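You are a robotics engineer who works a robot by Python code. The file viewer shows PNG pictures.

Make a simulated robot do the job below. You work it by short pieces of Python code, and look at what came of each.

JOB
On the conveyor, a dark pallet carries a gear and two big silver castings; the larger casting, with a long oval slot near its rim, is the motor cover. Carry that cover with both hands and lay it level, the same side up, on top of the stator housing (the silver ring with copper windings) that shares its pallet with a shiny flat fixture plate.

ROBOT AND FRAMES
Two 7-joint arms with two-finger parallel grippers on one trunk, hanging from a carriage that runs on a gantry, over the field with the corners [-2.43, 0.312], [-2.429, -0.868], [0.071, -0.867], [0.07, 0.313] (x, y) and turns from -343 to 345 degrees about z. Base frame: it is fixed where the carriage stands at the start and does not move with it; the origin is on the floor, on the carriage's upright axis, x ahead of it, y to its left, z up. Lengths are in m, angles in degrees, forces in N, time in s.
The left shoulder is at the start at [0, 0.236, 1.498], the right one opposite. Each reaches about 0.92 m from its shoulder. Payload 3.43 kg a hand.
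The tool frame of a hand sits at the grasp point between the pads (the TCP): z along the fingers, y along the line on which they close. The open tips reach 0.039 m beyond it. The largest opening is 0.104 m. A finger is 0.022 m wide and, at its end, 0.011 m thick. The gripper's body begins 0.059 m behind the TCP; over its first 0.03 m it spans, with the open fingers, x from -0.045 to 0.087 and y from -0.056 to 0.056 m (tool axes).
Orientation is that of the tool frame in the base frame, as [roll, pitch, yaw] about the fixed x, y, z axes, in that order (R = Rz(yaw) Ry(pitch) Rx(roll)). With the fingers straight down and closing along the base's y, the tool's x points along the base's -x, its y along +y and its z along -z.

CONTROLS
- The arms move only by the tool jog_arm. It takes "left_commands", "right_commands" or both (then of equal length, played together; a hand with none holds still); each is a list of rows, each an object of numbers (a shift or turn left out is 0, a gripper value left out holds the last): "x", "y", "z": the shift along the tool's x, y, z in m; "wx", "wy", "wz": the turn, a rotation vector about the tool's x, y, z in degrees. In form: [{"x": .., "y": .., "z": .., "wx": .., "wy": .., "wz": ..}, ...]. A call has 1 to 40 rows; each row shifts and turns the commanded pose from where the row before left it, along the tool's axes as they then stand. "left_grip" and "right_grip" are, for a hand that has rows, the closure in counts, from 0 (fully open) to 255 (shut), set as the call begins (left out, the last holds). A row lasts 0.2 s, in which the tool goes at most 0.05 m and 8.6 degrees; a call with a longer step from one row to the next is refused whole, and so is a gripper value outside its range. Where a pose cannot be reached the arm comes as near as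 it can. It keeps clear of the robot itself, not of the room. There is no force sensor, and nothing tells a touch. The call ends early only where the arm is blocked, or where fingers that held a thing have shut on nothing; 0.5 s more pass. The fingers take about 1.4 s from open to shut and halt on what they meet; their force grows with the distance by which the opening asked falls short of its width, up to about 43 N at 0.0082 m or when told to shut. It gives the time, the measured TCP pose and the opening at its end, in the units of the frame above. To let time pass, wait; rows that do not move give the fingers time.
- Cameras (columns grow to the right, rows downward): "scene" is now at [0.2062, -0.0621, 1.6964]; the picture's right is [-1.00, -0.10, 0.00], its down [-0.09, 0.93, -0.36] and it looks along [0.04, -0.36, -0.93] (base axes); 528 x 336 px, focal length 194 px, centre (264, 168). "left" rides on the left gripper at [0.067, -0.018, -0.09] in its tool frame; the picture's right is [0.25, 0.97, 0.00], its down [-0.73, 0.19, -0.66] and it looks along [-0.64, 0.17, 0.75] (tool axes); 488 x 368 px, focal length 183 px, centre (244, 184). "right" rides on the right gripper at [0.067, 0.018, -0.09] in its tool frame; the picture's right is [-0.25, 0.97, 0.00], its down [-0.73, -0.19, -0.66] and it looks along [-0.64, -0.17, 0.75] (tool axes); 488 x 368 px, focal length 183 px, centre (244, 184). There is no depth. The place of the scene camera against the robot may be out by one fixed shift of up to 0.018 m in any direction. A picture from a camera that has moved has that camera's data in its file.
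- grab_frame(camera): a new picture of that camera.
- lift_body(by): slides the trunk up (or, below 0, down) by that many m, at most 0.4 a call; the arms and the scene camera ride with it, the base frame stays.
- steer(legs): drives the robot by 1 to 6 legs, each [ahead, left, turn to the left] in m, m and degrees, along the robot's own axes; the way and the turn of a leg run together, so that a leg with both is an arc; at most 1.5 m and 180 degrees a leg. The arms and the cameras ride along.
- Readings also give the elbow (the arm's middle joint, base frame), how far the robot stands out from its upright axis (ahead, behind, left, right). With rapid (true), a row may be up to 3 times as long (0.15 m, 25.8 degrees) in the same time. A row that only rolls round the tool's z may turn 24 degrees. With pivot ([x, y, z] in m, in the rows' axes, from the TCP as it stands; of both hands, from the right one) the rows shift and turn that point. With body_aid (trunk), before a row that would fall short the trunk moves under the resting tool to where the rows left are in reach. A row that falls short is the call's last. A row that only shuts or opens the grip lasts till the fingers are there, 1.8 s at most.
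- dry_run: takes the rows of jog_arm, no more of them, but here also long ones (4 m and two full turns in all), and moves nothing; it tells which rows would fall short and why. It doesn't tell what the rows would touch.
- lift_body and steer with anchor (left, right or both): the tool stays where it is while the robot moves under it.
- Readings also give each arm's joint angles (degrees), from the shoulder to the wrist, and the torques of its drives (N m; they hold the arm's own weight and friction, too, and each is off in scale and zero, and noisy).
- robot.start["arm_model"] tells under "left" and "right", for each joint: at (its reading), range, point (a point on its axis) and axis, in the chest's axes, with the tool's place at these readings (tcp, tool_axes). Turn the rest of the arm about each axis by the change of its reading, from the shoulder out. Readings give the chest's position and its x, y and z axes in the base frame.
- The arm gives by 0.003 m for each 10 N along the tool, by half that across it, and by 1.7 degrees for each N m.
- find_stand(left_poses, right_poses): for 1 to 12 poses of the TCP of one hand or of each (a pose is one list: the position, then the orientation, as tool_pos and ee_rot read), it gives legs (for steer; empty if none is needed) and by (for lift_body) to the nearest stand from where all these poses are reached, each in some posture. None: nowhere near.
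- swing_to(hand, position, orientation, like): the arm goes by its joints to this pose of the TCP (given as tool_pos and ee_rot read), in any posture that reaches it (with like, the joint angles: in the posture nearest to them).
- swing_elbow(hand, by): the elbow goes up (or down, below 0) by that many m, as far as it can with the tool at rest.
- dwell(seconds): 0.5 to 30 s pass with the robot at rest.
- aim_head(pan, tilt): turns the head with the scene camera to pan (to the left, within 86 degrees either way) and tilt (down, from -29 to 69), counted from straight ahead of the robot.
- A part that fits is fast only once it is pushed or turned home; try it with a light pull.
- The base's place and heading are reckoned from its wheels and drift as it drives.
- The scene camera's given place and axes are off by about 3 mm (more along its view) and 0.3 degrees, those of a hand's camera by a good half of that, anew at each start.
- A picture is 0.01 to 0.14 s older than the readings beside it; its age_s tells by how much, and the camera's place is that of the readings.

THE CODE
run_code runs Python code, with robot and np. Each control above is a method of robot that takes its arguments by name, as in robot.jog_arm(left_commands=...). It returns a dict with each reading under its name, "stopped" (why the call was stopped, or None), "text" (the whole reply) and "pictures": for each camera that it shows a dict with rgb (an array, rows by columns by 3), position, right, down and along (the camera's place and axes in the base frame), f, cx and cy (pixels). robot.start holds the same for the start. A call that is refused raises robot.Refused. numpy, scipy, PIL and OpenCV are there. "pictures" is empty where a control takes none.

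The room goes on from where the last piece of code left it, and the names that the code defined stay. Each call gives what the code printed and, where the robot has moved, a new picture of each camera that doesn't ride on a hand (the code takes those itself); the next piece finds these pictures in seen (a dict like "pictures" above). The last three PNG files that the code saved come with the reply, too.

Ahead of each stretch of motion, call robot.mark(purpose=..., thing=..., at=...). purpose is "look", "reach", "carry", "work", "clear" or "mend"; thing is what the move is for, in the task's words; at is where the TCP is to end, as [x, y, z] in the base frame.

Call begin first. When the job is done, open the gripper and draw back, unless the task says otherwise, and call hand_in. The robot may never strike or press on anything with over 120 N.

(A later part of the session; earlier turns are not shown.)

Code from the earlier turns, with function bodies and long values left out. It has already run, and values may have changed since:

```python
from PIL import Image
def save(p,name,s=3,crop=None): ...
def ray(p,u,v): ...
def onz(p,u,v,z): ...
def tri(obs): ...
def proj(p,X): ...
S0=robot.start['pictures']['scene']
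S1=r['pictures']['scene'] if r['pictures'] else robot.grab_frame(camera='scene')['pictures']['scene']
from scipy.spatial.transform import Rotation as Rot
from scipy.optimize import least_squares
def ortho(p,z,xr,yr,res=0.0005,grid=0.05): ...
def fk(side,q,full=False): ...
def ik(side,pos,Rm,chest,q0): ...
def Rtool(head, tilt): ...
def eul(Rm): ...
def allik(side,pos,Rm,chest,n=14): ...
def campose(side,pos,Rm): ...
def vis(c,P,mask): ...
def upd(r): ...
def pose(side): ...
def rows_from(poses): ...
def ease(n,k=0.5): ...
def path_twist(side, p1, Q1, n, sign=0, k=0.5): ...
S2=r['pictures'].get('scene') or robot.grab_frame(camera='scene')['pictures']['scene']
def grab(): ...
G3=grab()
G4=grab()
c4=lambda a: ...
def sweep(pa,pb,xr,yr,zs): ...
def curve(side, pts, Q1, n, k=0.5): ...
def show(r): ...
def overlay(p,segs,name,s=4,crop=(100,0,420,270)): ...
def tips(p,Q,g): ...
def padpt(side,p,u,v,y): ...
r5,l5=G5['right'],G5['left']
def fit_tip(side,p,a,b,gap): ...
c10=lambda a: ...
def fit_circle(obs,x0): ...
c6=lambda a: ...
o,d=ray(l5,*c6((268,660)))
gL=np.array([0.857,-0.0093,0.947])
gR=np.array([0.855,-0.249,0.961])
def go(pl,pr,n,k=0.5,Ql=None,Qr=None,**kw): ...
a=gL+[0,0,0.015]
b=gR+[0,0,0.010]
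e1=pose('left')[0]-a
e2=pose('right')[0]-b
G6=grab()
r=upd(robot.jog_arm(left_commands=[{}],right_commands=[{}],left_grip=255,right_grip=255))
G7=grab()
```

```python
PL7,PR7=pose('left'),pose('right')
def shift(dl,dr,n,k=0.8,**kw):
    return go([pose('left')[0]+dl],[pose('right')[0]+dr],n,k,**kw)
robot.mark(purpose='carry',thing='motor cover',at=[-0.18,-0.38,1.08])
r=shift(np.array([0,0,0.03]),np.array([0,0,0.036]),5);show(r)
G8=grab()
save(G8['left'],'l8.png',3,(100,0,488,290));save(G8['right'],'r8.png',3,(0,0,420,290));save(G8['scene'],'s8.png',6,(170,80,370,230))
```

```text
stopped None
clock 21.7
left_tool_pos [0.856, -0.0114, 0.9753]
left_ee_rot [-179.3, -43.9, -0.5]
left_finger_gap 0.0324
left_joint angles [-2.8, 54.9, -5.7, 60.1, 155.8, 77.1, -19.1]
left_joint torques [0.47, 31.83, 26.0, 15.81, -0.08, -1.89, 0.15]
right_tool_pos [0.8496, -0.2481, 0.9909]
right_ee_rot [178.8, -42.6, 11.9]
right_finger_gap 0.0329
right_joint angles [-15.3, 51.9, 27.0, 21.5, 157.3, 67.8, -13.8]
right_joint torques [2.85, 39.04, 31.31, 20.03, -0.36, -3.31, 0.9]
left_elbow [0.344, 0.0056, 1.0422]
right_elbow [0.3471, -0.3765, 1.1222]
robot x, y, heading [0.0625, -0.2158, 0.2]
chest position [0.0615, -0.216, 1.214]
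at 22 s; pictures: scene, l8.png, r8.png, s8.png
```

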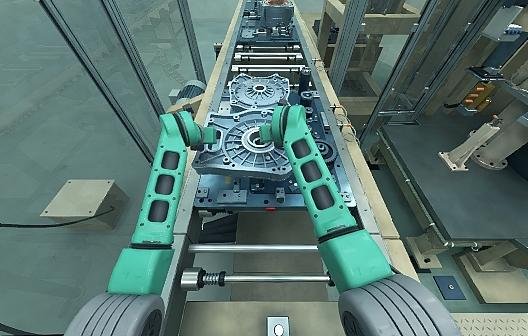

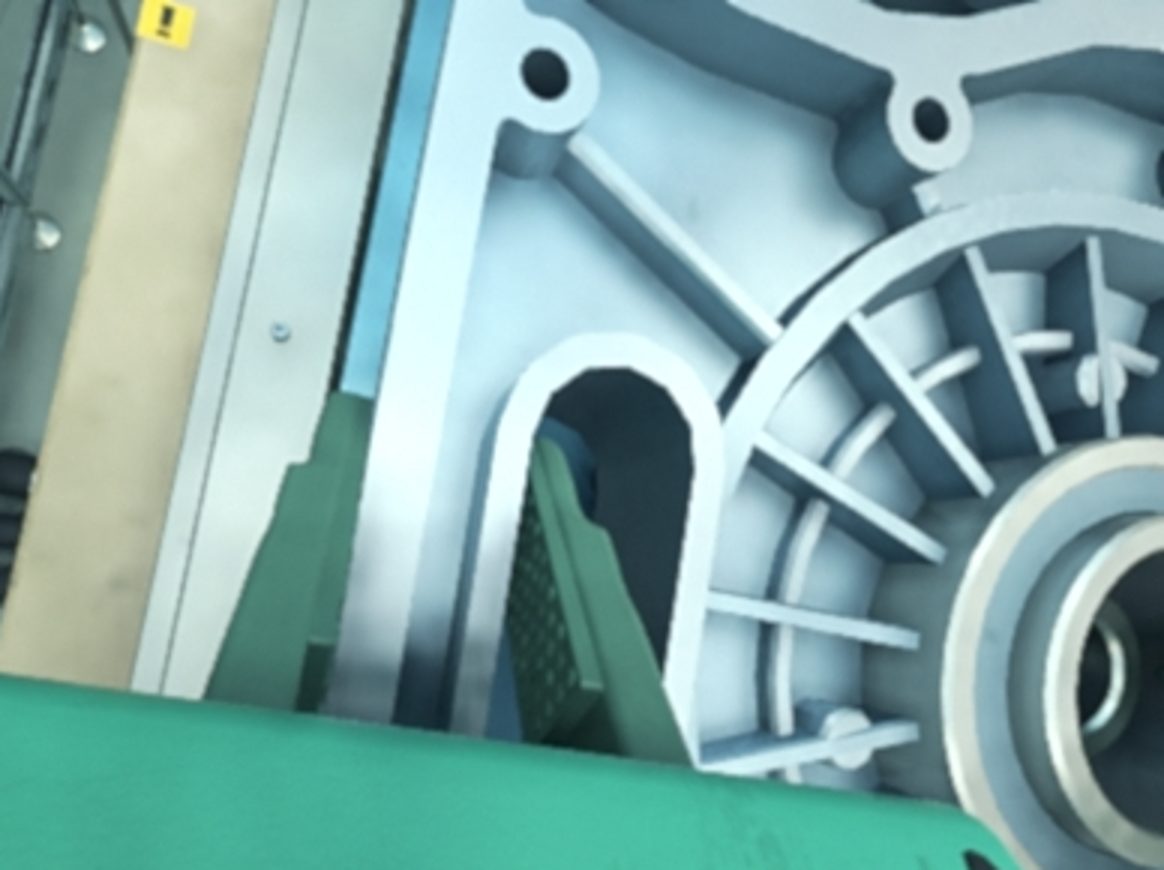

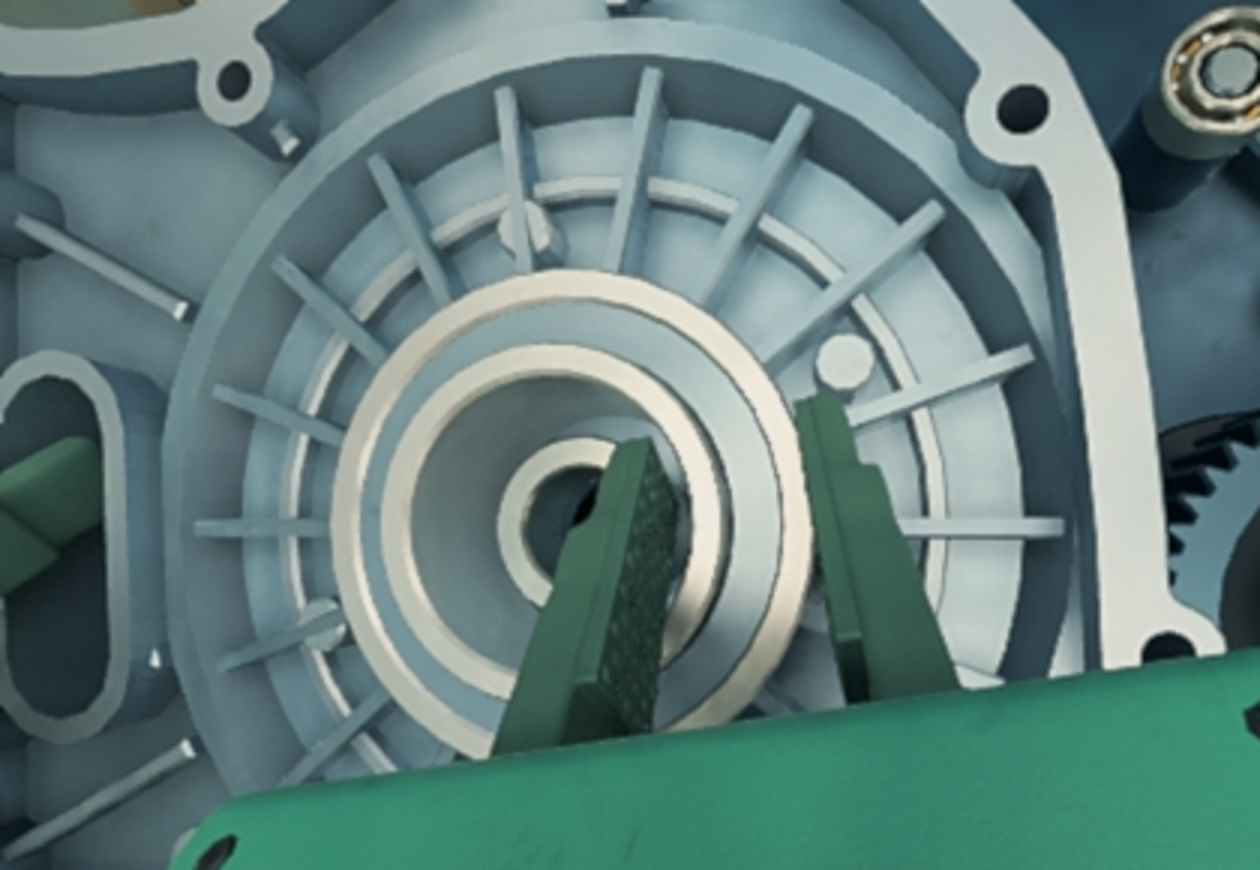

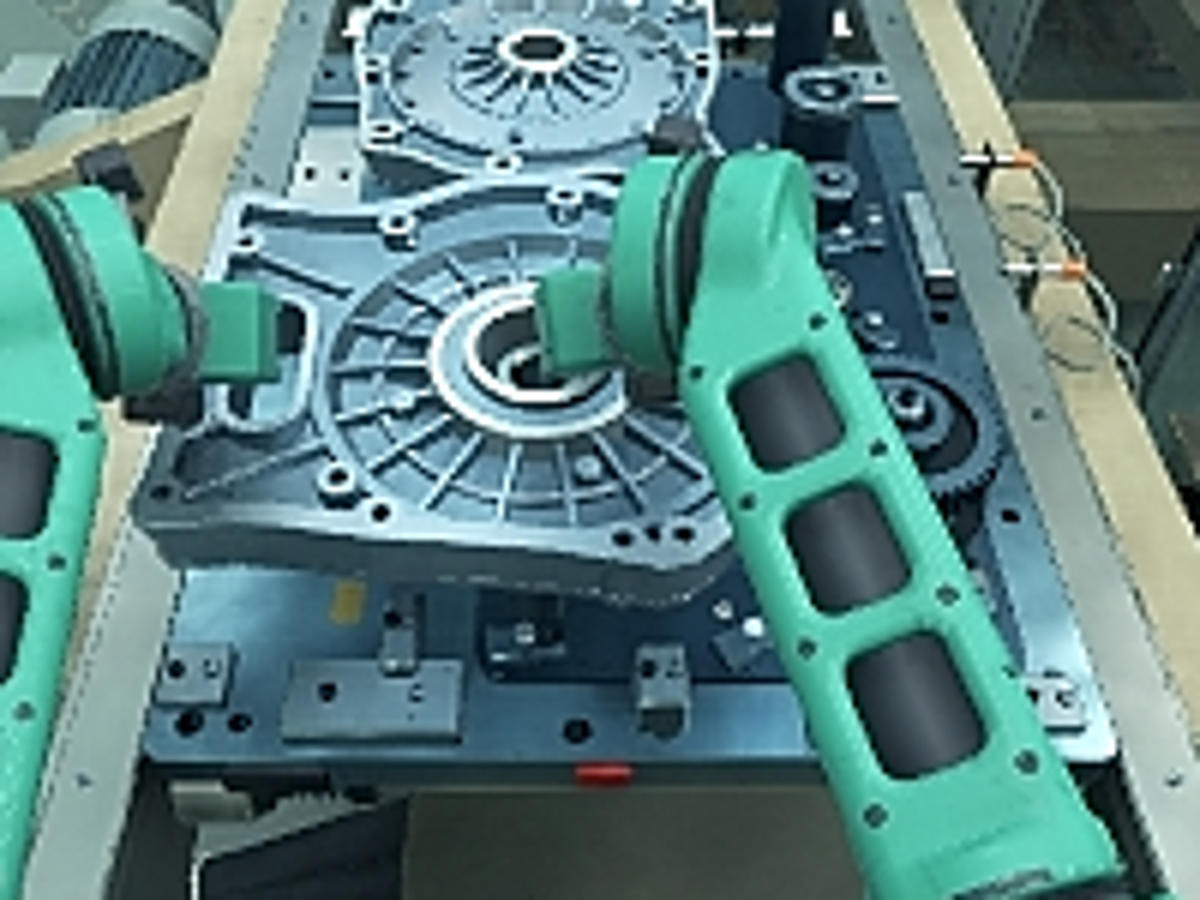

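```python
print('shaft',tri([(G3['left'],786/2,75/2),(S1,990/3,338/3)]))
r=upd(robot.lift_body(by=0.22));show(r)
G9=grab()
save(G9['left'],'l9.png',3,(100,0,488,290));save(G9['right'],'r9.png',3,(0,0,420,290));save(G9['scene'],'s9.png',6,(170,80,370,260))
```

```text
shaft (array([ 1.3484, -0.4193,  1.0056]), [0.0008699175321403181, 0.000869917532140541])
stopped None
clock 24.9
left_tool_pos [0.8554, -0.0108, 1.1932]
left_ee_rot [-179.8, -43.8, -0.3]
left_finger_gap 0.0324
left_joint angles [-2.7, 54.9, -5.8, 59.9, 156.3, 76.9, -19.1]
left_joint torques [-1.38, 32.61, 26.34, 15.54, -0.08, -1.59, -0.06]
right_tool_pos [0.85, -0.2487, 1.2112]
right_ee_rot [178.7, -42.6, 12.0]
right_finger_gap 0.0329
right_joint angles [-15.3, 51.7, 28.3, 20.1, 157.4, 67.4, -13.7]
right_joint torques [1.18, 39.2, 32.7, 21.16, -0.09, -3.31, 0.99]
left_elbow [0.3427, 0.0053, 1.261]
right_elbow [0.3472, -0.3764, 1.3408]
robot x, y, heading [0.0625, -0.2158, 0.2]
chest position [0.0612, -0.217, 1.4331]
at 25 s; pictures: scene, l9.png, r9.png, s9.png
```

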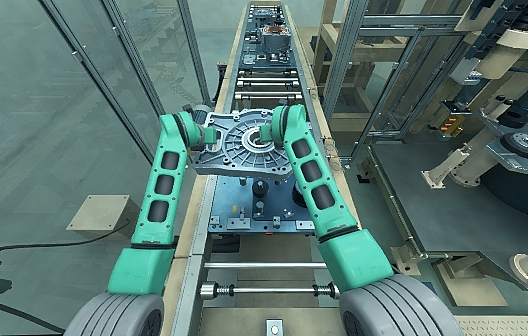

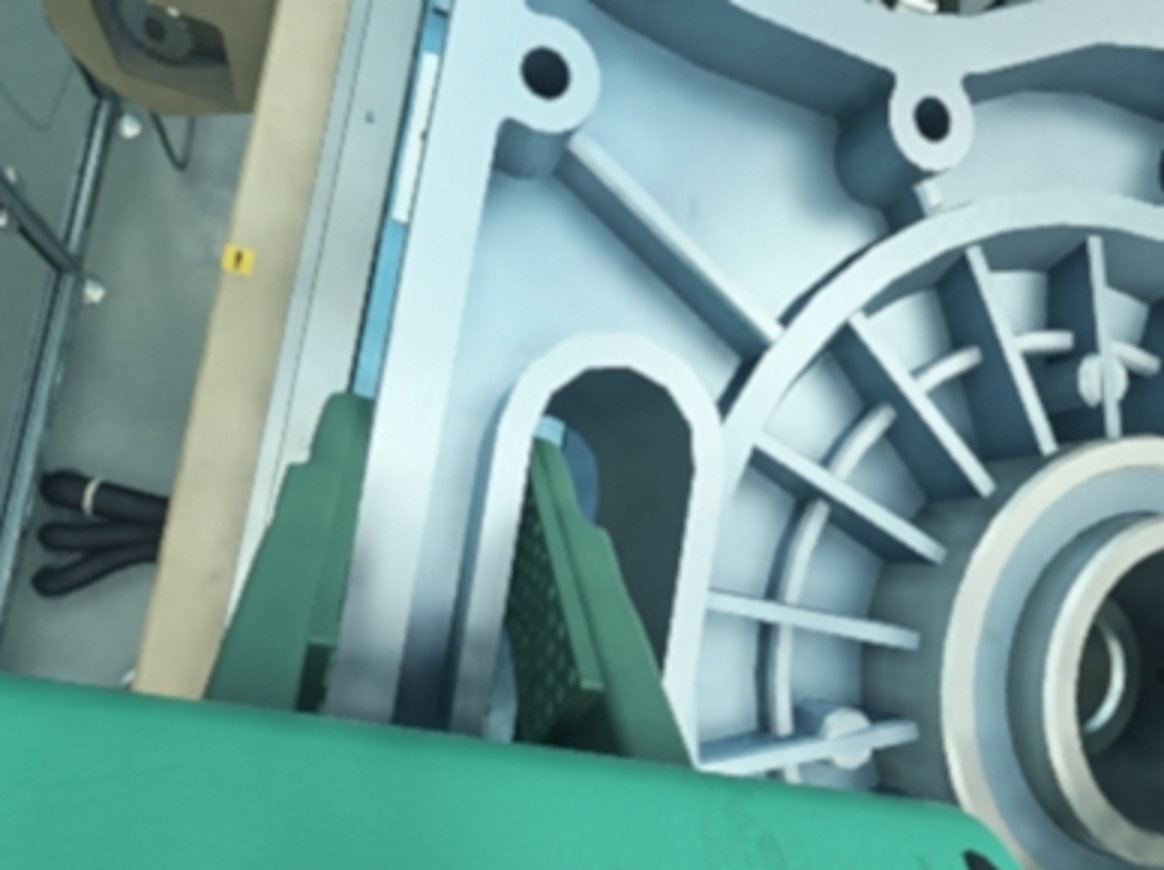

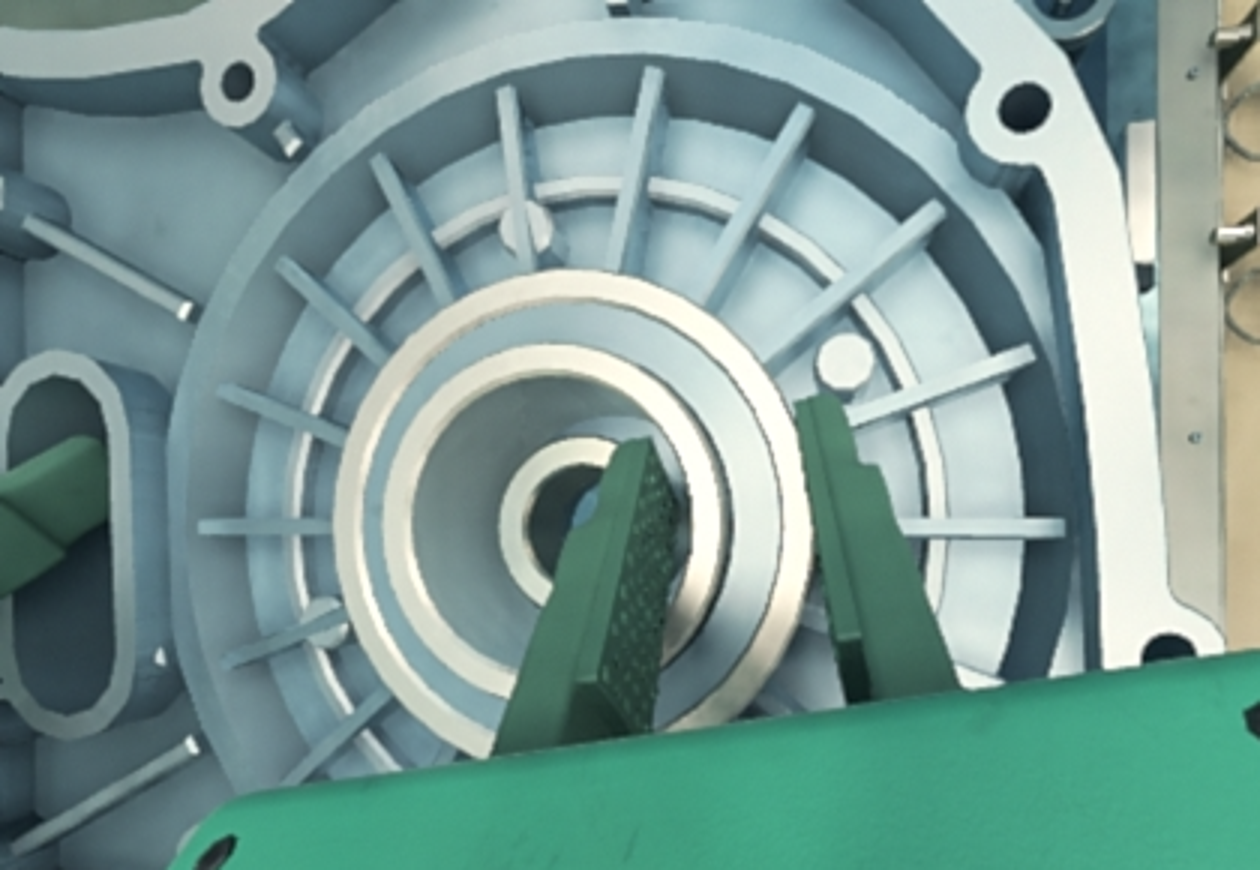

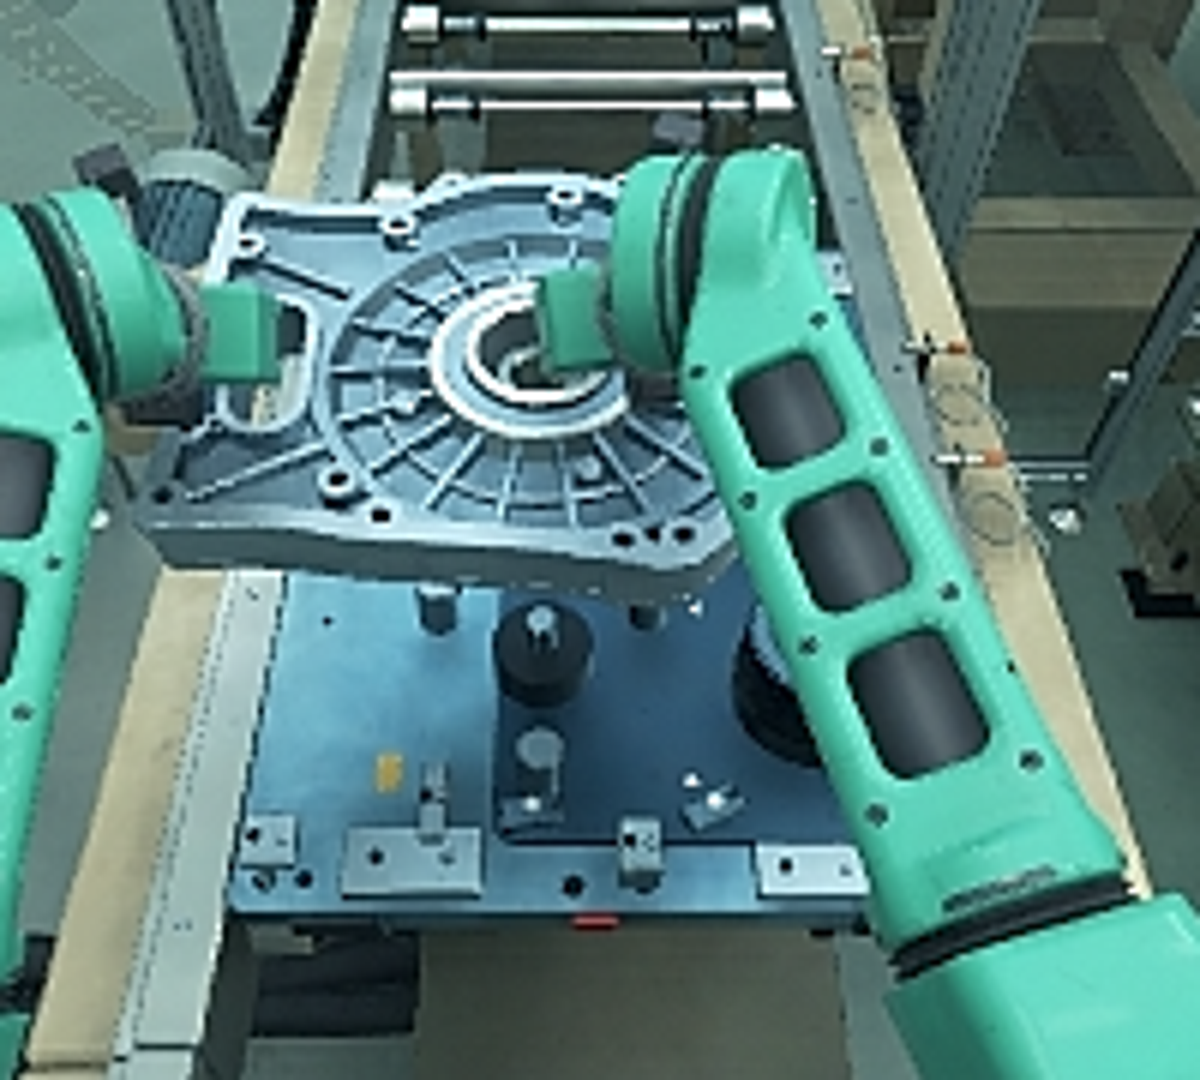

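```python
r=upd(robot.steer(legs=[[-0.77,-0.125,0]]));show(r)
G10=grab()
save(G10['left'],'l10.png',2);save(G10['right'],'r10.png',3,(0,0,420,290));save(G10['scene'],'s10.png',6,(170,150,370,336))
```

```text
stopped None
clock 29.1
left_tool_pos [0.1026, -0.1329, 1.1948]
left_ee_rot [-179.8, -44.0, -0.1]
left_finger_gap 0.0324
left_joint angles [-2.8, 55.0, -5.7, 59.9, 156.2, 77.0, -19.0]
left_joint torques [-0.55, 31.35, 25.18, 15.2, -0.03, -1.7, -0.06]
right_tool_pos [0.0963, -0.3721, 1.2132]
right_ee_rot [178.9, -42.9, 12.0]
right_finger_gap 0.0329
right_joint angles [-15.3, 51.7, 28.3, 20.1, 157.5, 67.4, -13.8]
right_joint torques [1.72, 39.07, 31.32, 20.36, -0.27, -3.3, 1.04]
left_elbow [-0.4122, -0.1164, 1.2642]
right_elbow [-0.4078, -0.4983, 1.342]
robot x, y, heading [-0.6922, -0.3422, 0.1]
chest position [-0.6923, -0.3401, 1.4323]
at 29 s; pictures: scene, l10.png, r10.png, s10.png
```

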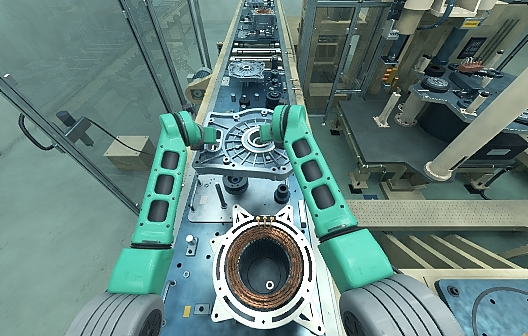

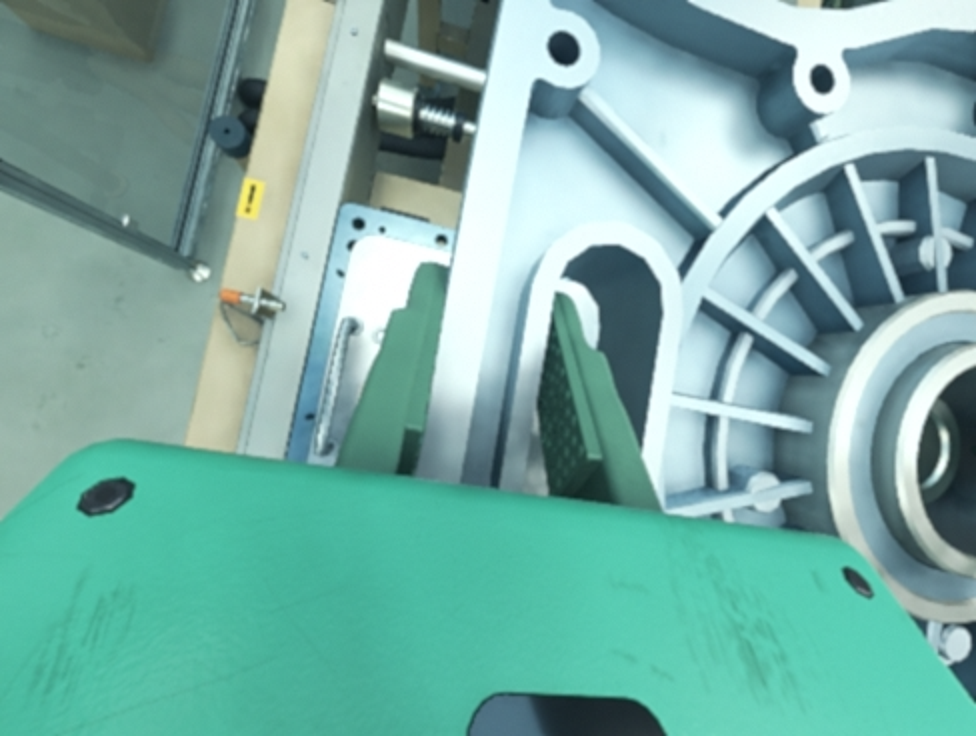

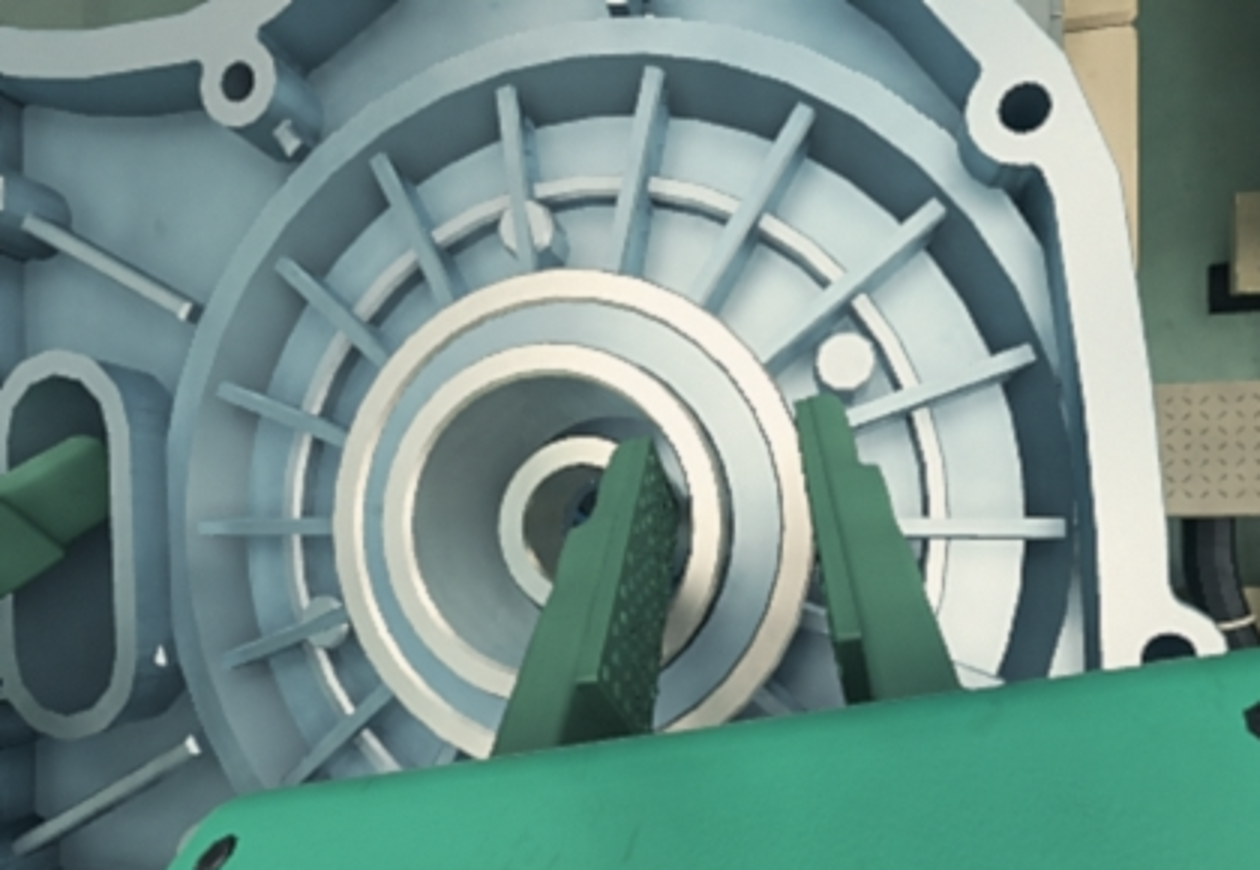

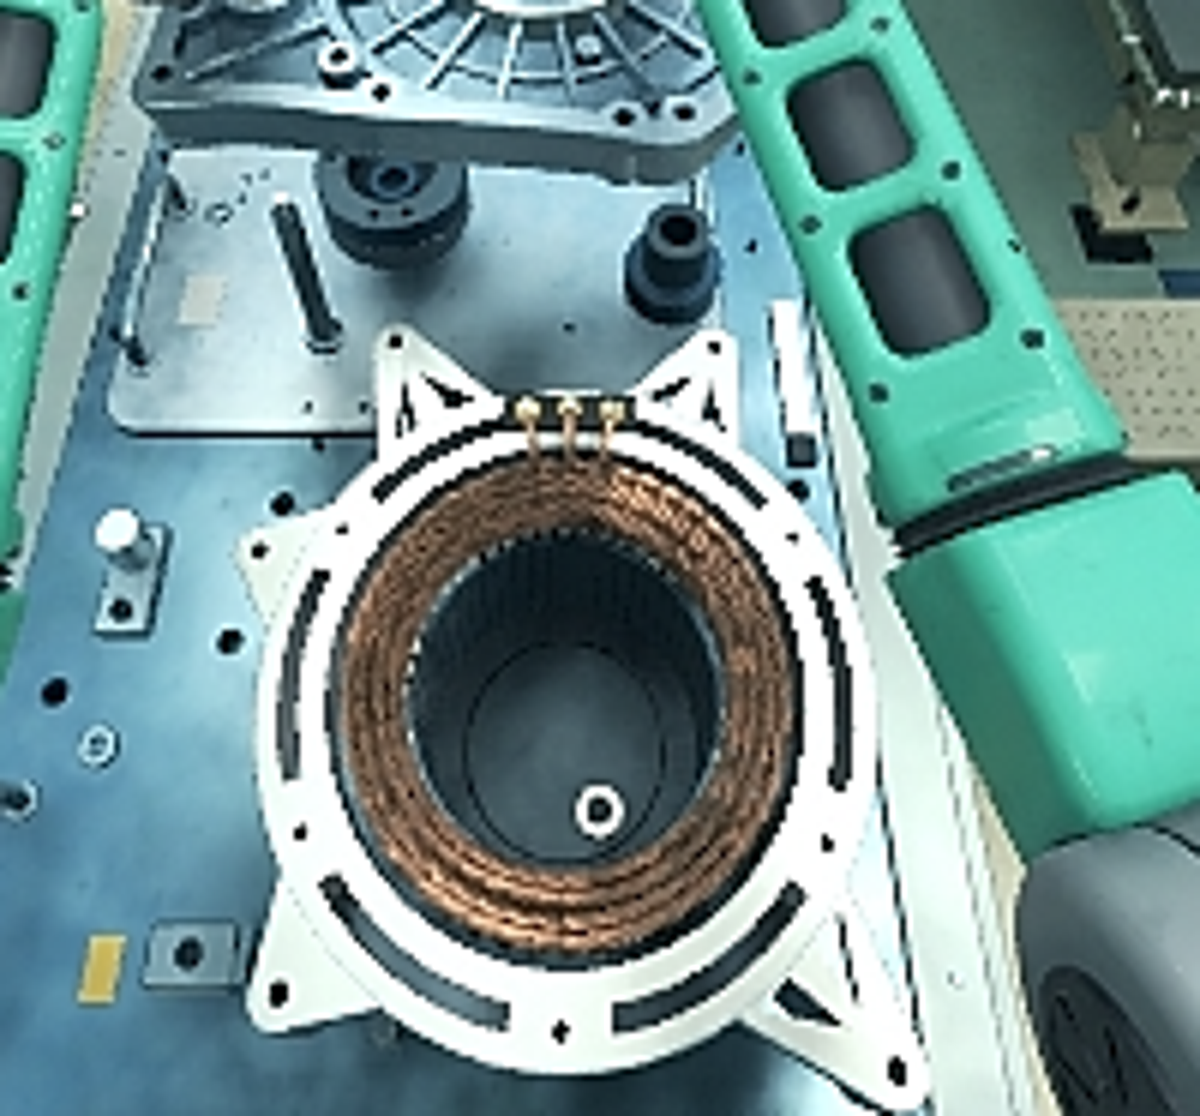

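```python
S10=G10['scene']
a0=lambda a:(300+a[0]/6,130+a[1]/6);a10=lambda a:(170+a[0]/6,150+a[1]/6)
for a in [(362,634),(422,810),(293,597),(230,592),(466,754),(626,725)]: print('S0',a,onz(S0,*a0(a),0.855))
for a in [(230,640),(55,691),(283,504),(97,745),(101,968),(17,798)]: print('S10',a,onz(S10,*a10(a),0.855))
for n,a,b in[('ear',(277,396),(395,341)),('ear2',(505,523),(259,551)),('hole',(479,443),(342,529)),('label',(626,725),(101,968)),('ring',(466,754),(97,745))]:
    print(n,tri([(S0,*a0(a)),(S10,*a10(b))]))
save(S10,'s10.png',10,(205,195,335,336))
save(S2,'far.png',12,(235,10,305,80))
```

```text
S0 (362, 634) [-0.1842 -0.1304  0.855 ]
S0 (422, 810) [-0.2144 -0.0247  0.855 ]
S0 (293, 597) [-0.1387 -0.1501  0.855 ]
S0 (230, 592) [-0.0955 -0.1491  0.855 ]
S0 (466, 754) [-0.2466 -0.0613  0.855 ]
S0 (626, 725) [-0.3546 -0.0898  0.855 ]
S10 (230, 640) [-0.1857 -0.1221  0.855 ]
S10 (55, 691) [-0.2163 -0.0171  0.855 ]
S10 (283, 504) [-0.0961 -0.1424  0.855 ]
S10 (97, 745) [-0.2468 -0.0516  0.855 ]
S10 (101, 968) [-0.3572 -0.0825  0.855 ]
S10 (17, 798) [-0.2753 -0.011   0.855 ]
ear (array([-0.0642, -0.2403,  1.0331]), [0.002995467334306521, 0.002995467334306493])
ear2 (array([-0.188 , -0.1803,  1.0318]), [0.003358474682085891, 0.003358474682085919])
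hole (array([-0.1771, -0.2234,  1.0346]), [0.003493339428918137, 0.0034933394289182037])
label (array([-0.3558, -0.0866,  0.8565]), [0.0036963675619792434, 0.00369636756197944])
ring (array([-0.2462, -0.0576,  0.8602]), [0.004284745897183068, 0.004284745897183052])
at 29 s; pictures: s10.png, far.png
```

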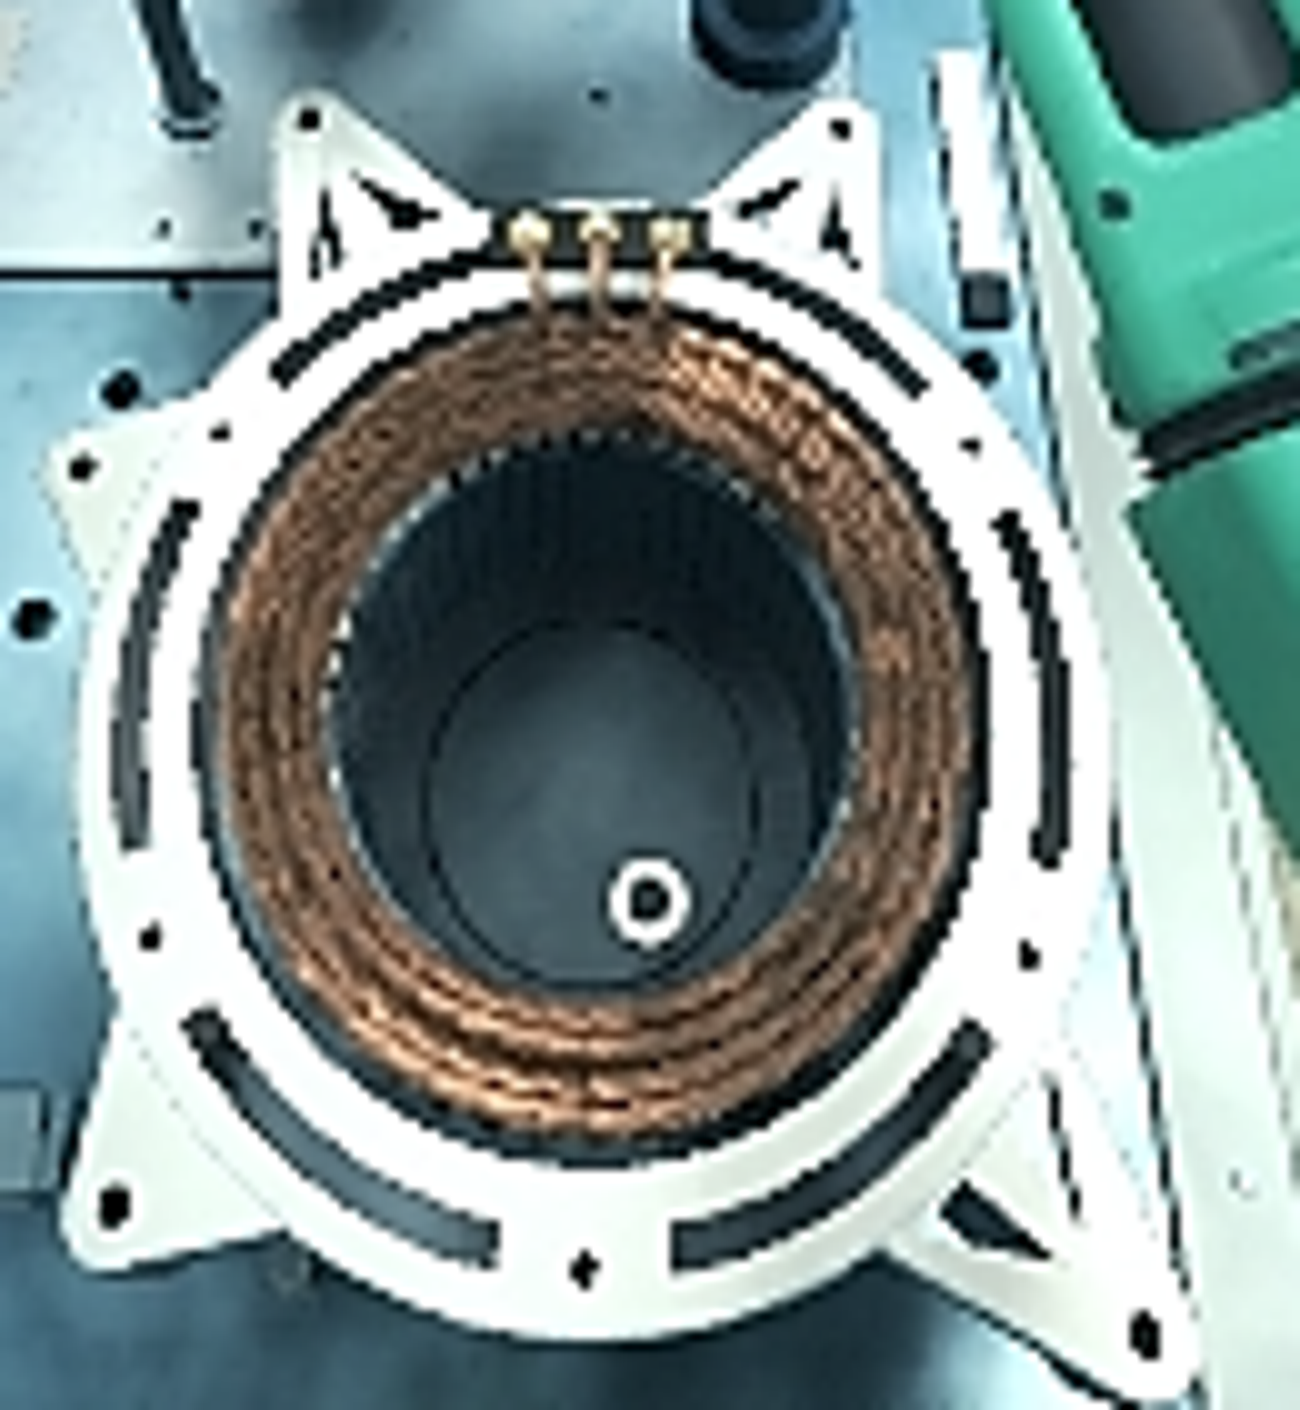

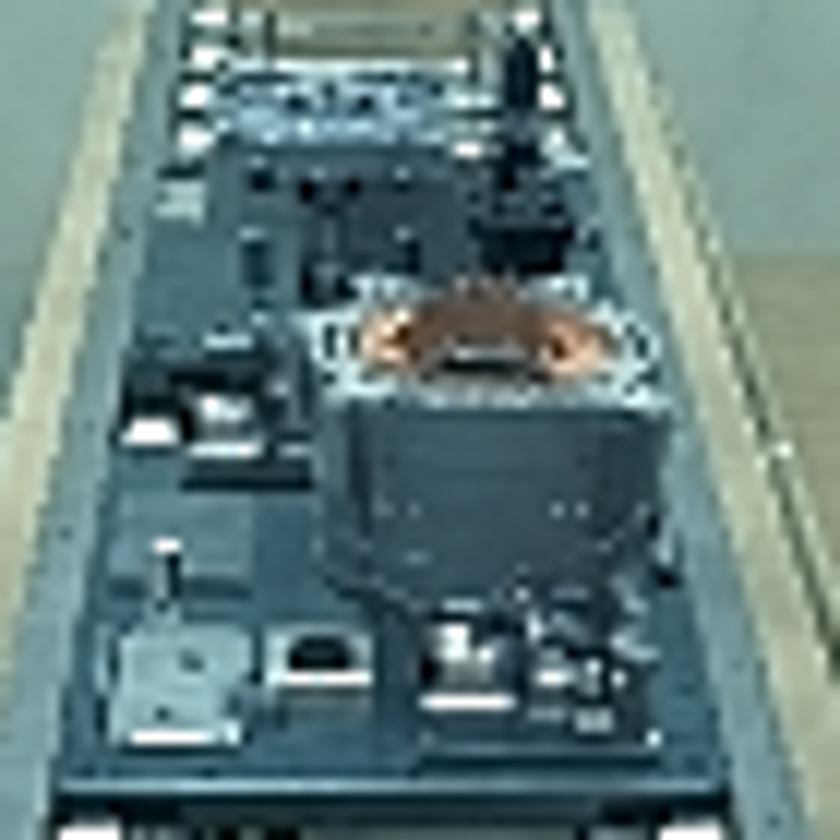

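```python
H=dict(l1=[0.9565,-0.0118,0.950],l2=[0.7965,-0.0072,0.950],l3=[0.978,-0.1062,0.950],far=[1.0075,-0.2127,0.950],fr=[0.9457,-0.3068,0.950],rb=[0.8273,-0.3372,0.950],r2=[0.7937,-0.326,0.950],nl=[0.747,-0.0055,0.950],near=[0.7371,-0.1209,0.950],nr1=[0.723,-0.2467,0.950],nr2=[0.7278,-0.2769,0.950])
H={k:np.array(v) for k,v in H.items()};HUB=np.array([0.8547,-0.2004,0.950])
s4=lambda a:(170+a[0]/6,80+a[1]/6);s2=lambda a:(200+a[0]/8,130+a[1]/8)
obs=[(G4['scene'],k,s4(v)) for k,v in dict(l2=(198,457),l3=(400,261),far=(563,233),rb=(775,420),r2=(761,461),nl=(172,524),near=(385,539),nr1=(620,562),nr2=(679,557)).items()]
obs+=[(S2,k,s2(v)) for k,v in dict(l1=(190,339),l2=(145,555),l3=(339,312),far=(509,275),fr=(657,346),rb=(723,511),r2=(708,559),nl=(125,635),near=(335,654),nr1=(568,679),nr2=(624,671)).items()]
def corr(p,v):
    q=dict(p);D=Rot.from_rotvec(v[3:]).as_matrix();q['position']=p['position']+v[:3]
    for k in('right','down','along'): q[k]=D@p[k]
    return q
s=least_squares(lambda v:np.r_[np.concatenate([proj(corr(p,v),H[k])-uv for p,k,uv in obs]),v[3:]*60],np.zeros(6));CV=s.x;print(CV,np.abs(s.fun).max())
Sc=corr(S10,CV)
b10=lambda a:(205+a[0]/10,195+a[1]/10)
# level of the pallet in the hand cameras' frame
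print('pallet',tri([(G3['right'],663/2,378/2),(corr(S2,CV),*s2((975,584)))]), tri([(G3['left'],546/2,488/2),(corr(G4['scene'],CV),*s4((577,738)))]))
for z in(1.025,1.035):
    P=np.array([onz(Sc,*b10(a),z) for a in[(220,432),(970,445),(1030,956),(585,1270),(150,938)]])
    s=least_squares(lambda v:np.linalg.norm(P[:,:2]-v[:2],axis=1)-v[2],[-.2,-.35,.13]);print(z,s.x,s.fun)
Image.fromarray(ortho(Sc,1.032,(-0.44,-0.02),(-0.56,-0.12),0.0004,0.05)).save('o0.png')
def cover_pose(G,ol,orr,osn):
    ob=[(G['left'],k,(100+v[0]/3,v[1]/3),1) for k,v in ol.items()]+[(G['right'],k,(v[0]/3,v[1]/3),1) for k,v in orr.items()]+[(corr(G['scene'],CV),k,s4(v),3) for k,v in osn.items()]
    f=lambda v:np.concatenate([w*(proj(p,Rot.from_rotvec(v[3:]).apply(H[k]-HUB)+v[:3])-uv) for p,k,uv,w in ob])
    s=least_squares(f,np.r_[G['right']['position']+[0.01,0.06,-0.12],0,0,0]);return s.x[:3],np.degrees(s.x[3:]),np.abs(s.fun).max()
print('at grasp',cover_pose(G7,dict(l1=(541,80),l3=(920,125)),dict(l3=(260,112),fr=(1018,113)),dict(nl=(172,524),near=(385,539),nr1=(620,562),nr2=(679,557))))
OB=(dict(l1=(546,72),l3=(932,119)),dict(l3=(238,80),fr=(1025,107)),dict(nl=(162,493),near=(381,512),nr1=(624,537),nr2=(685,532)))
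print('now',cover_pose(G10,*OB))
# cover's thickness from its near wall
o,d=ray(corr(G4['scene'],CV),*s4((385,603)));o2=onz(corr(G4['scene'],CV),*s4((380,557)),0.95);print(o2,o+d*(o2[0]-o[0])/d[0])
```

```text
[-0.007  -0.0004 -0.0078 -0.0015  0.0016  0.0013] 0.5642472224166681
pallet (array([ 0.834 , -0.5063,  0.8568]), [0.00047169721441628457, 0.00047169721441613717]) (array([ 0.676 , -0.2244,  0.8487]), [0.0008720540518419138, 0.0008720540518419565])
1.025 [-0.2577 -0.3408  0.1392] [ 0.0002 -0.0004  0.0005 -0.0003 -0.0001]
1.035 [-0.2602 -0.3408  0.1369] [ 0.0002 -0.0004  0.0005 -0.0003 -0.0001]
at grasp (array([ 0.8527, -0.2001,  0.9516]), array([-0.0278,  0.4335, -0.4585]), np.float64(5.536842922579744))
now (array([ 0.0949, -0.3259,  1.1968]), array([ 0.1718, -2.0411, -0.6787]), np.float64(2.770855162997645))
[ 0.7252 -0.1192  0.95  ] [ 0.7252 -0.1171  0.9091]
at 29 s; pictures: o0.png
```

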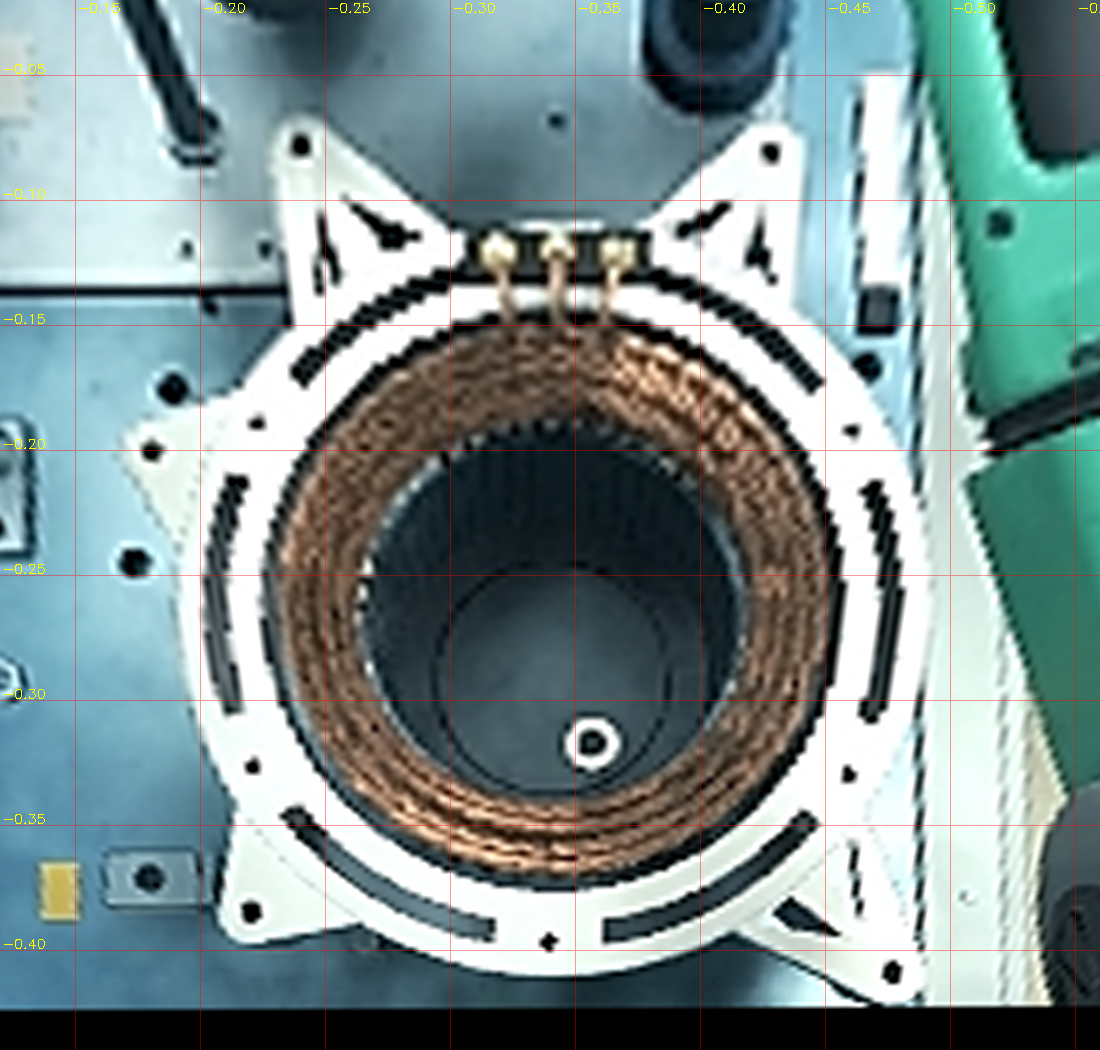

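```python
S9c=corr(G9['scene'],CV)
for n,a in[('pedestal',(543,640)),('pin',(540,617))]:
    o,d=ray(S9c,*s4(a));print(n,o+d*(0.8547-o[0])/d[0])
for z in(0.89,0.9,0.91): print(z,onz(S9c,*s4((540,748)),z),onz(S9c,*s4((437,585)),z))
print(onz(S9c,*s4((440,618)),0.855),onz(S9c,*s4((646,615)),0.86),onz(S9c,*s4((543,672)),0.86))
save(G9['scene'],'a.png',14,(220,165,300,230));save(S10,'b.png',14,(220,55,300,115))
```

```text
pedestal [ 0.8547 -0.1998  0.8958]
pin [ 0.8547 -0.1979  0.9266]
0.89 [ 0.7634 -0.1989  0.89  ] [ 0.9121 -0.1125  0.89  ]
0.9 [ 0.7579 -0.1991  0.9   ] [ 0.9046 -0.1139  0.9   ]
0.91 [ 0.7523 -0.1994  0.91  ] [ 0.8971 -0.1153  0.91  ]
[ 0.9041 -0.1128  0.855 ] [ 0.9044 -0.2841  0.86  ] [ 0.8483 -0.1995  0.86  ]
at 29 s; pictures: a.png, b.png
```

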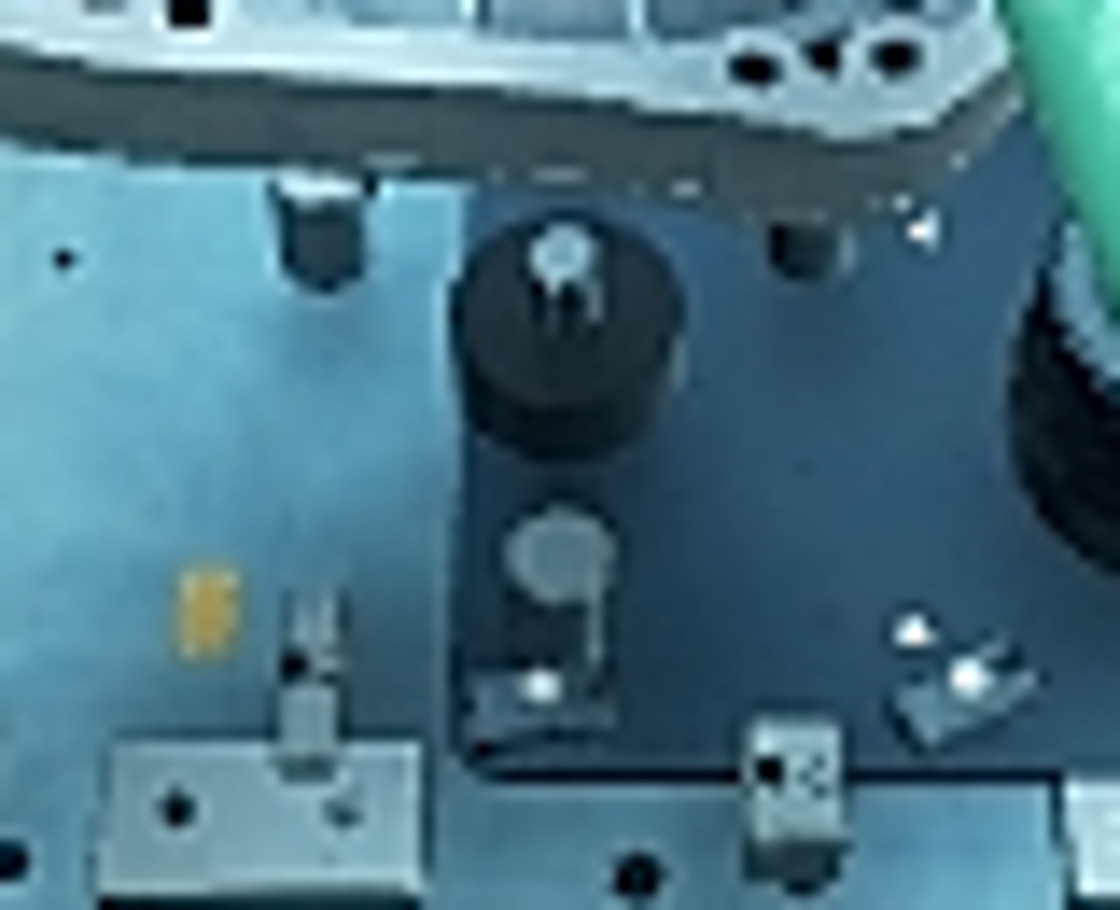

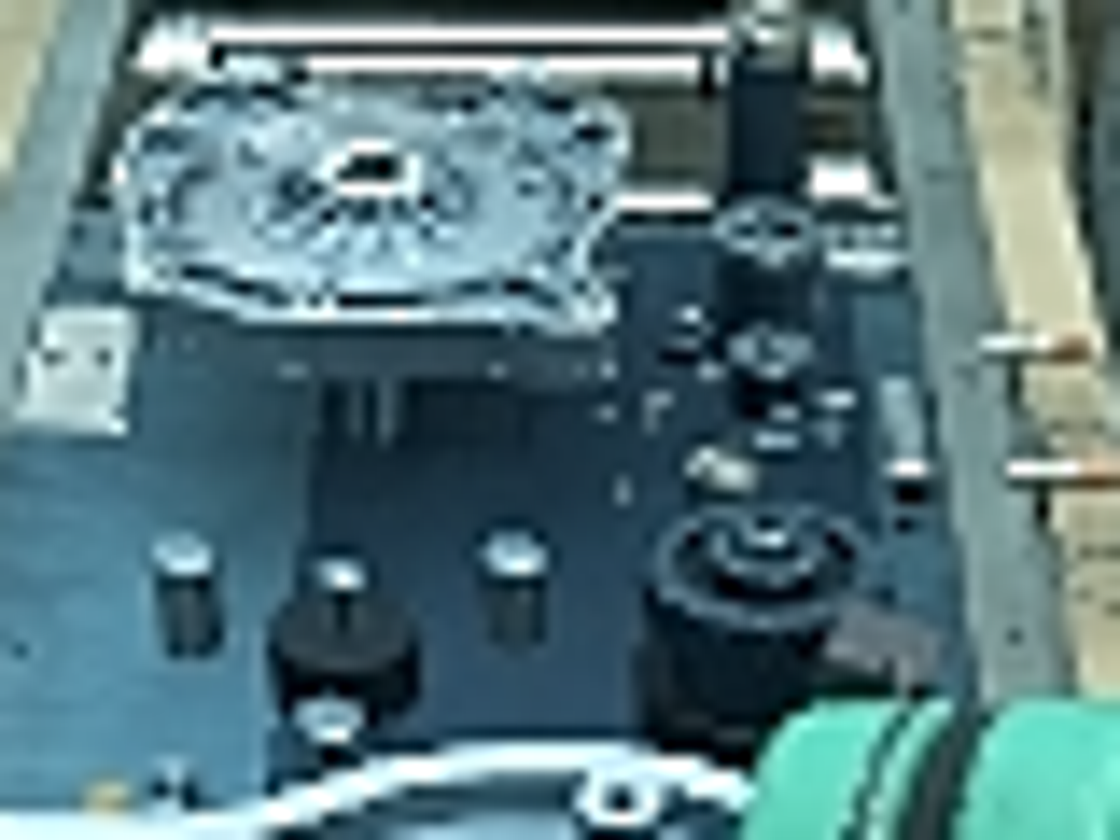

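```python
robot.mark(purpose='carry',thing='motor cover',at=[-0.258,-0.39,1.09])
r=upd(robot.steer(legs=[[-0.36,-0.019,0]]));show(r)
G11=grab()
save(G11['left'],'l11.png',3,(100,0,488,290));save(G11['right'],'r11.png',3,(0,0,488,290));save(G11['scene'],'s11.png',6,(170,80,370,260))
```

```text
stopped None
clock 31.8
left_tool_pos [-0.2611, -0.1506, 1.1973]
left_ee_rot [-179.5, -43.3, 0.1]
left_finger_gap 0.0324
left_joint angles [-2.8, 55.7, -5.8, 59.2, 155.6, 77.6, -19.1]
left_joint torques [-1.23, 30.78, 25.05, 15.56, 0.14, -1.62, -0.24]
right_tool_pos [-0.2677, -0.3894, 1.209]
right_ee_rot [177.5, -41.9, 14.4]
right_finger_gap 0.0329
right_joint angles [-15.3, 51.8, 28.3, 19.7, 157.4, 68.0, -15.7]
right_joint torques [2.1, 40.75, 33.58, 21.81, -0.06, -3.58, 1.21]
left_elbow [-0.7745, -0.1363, 1.2659]
right_elbow [-0.7721, -0.5143, 1.3442]
robot x, y, heading [-1.0543, -0.3591, 0.3]
chest position [-1.056, -0.3607, 1.4329]
at 32 s; pictures: scene, l11.png, r11.png, s11.png
```

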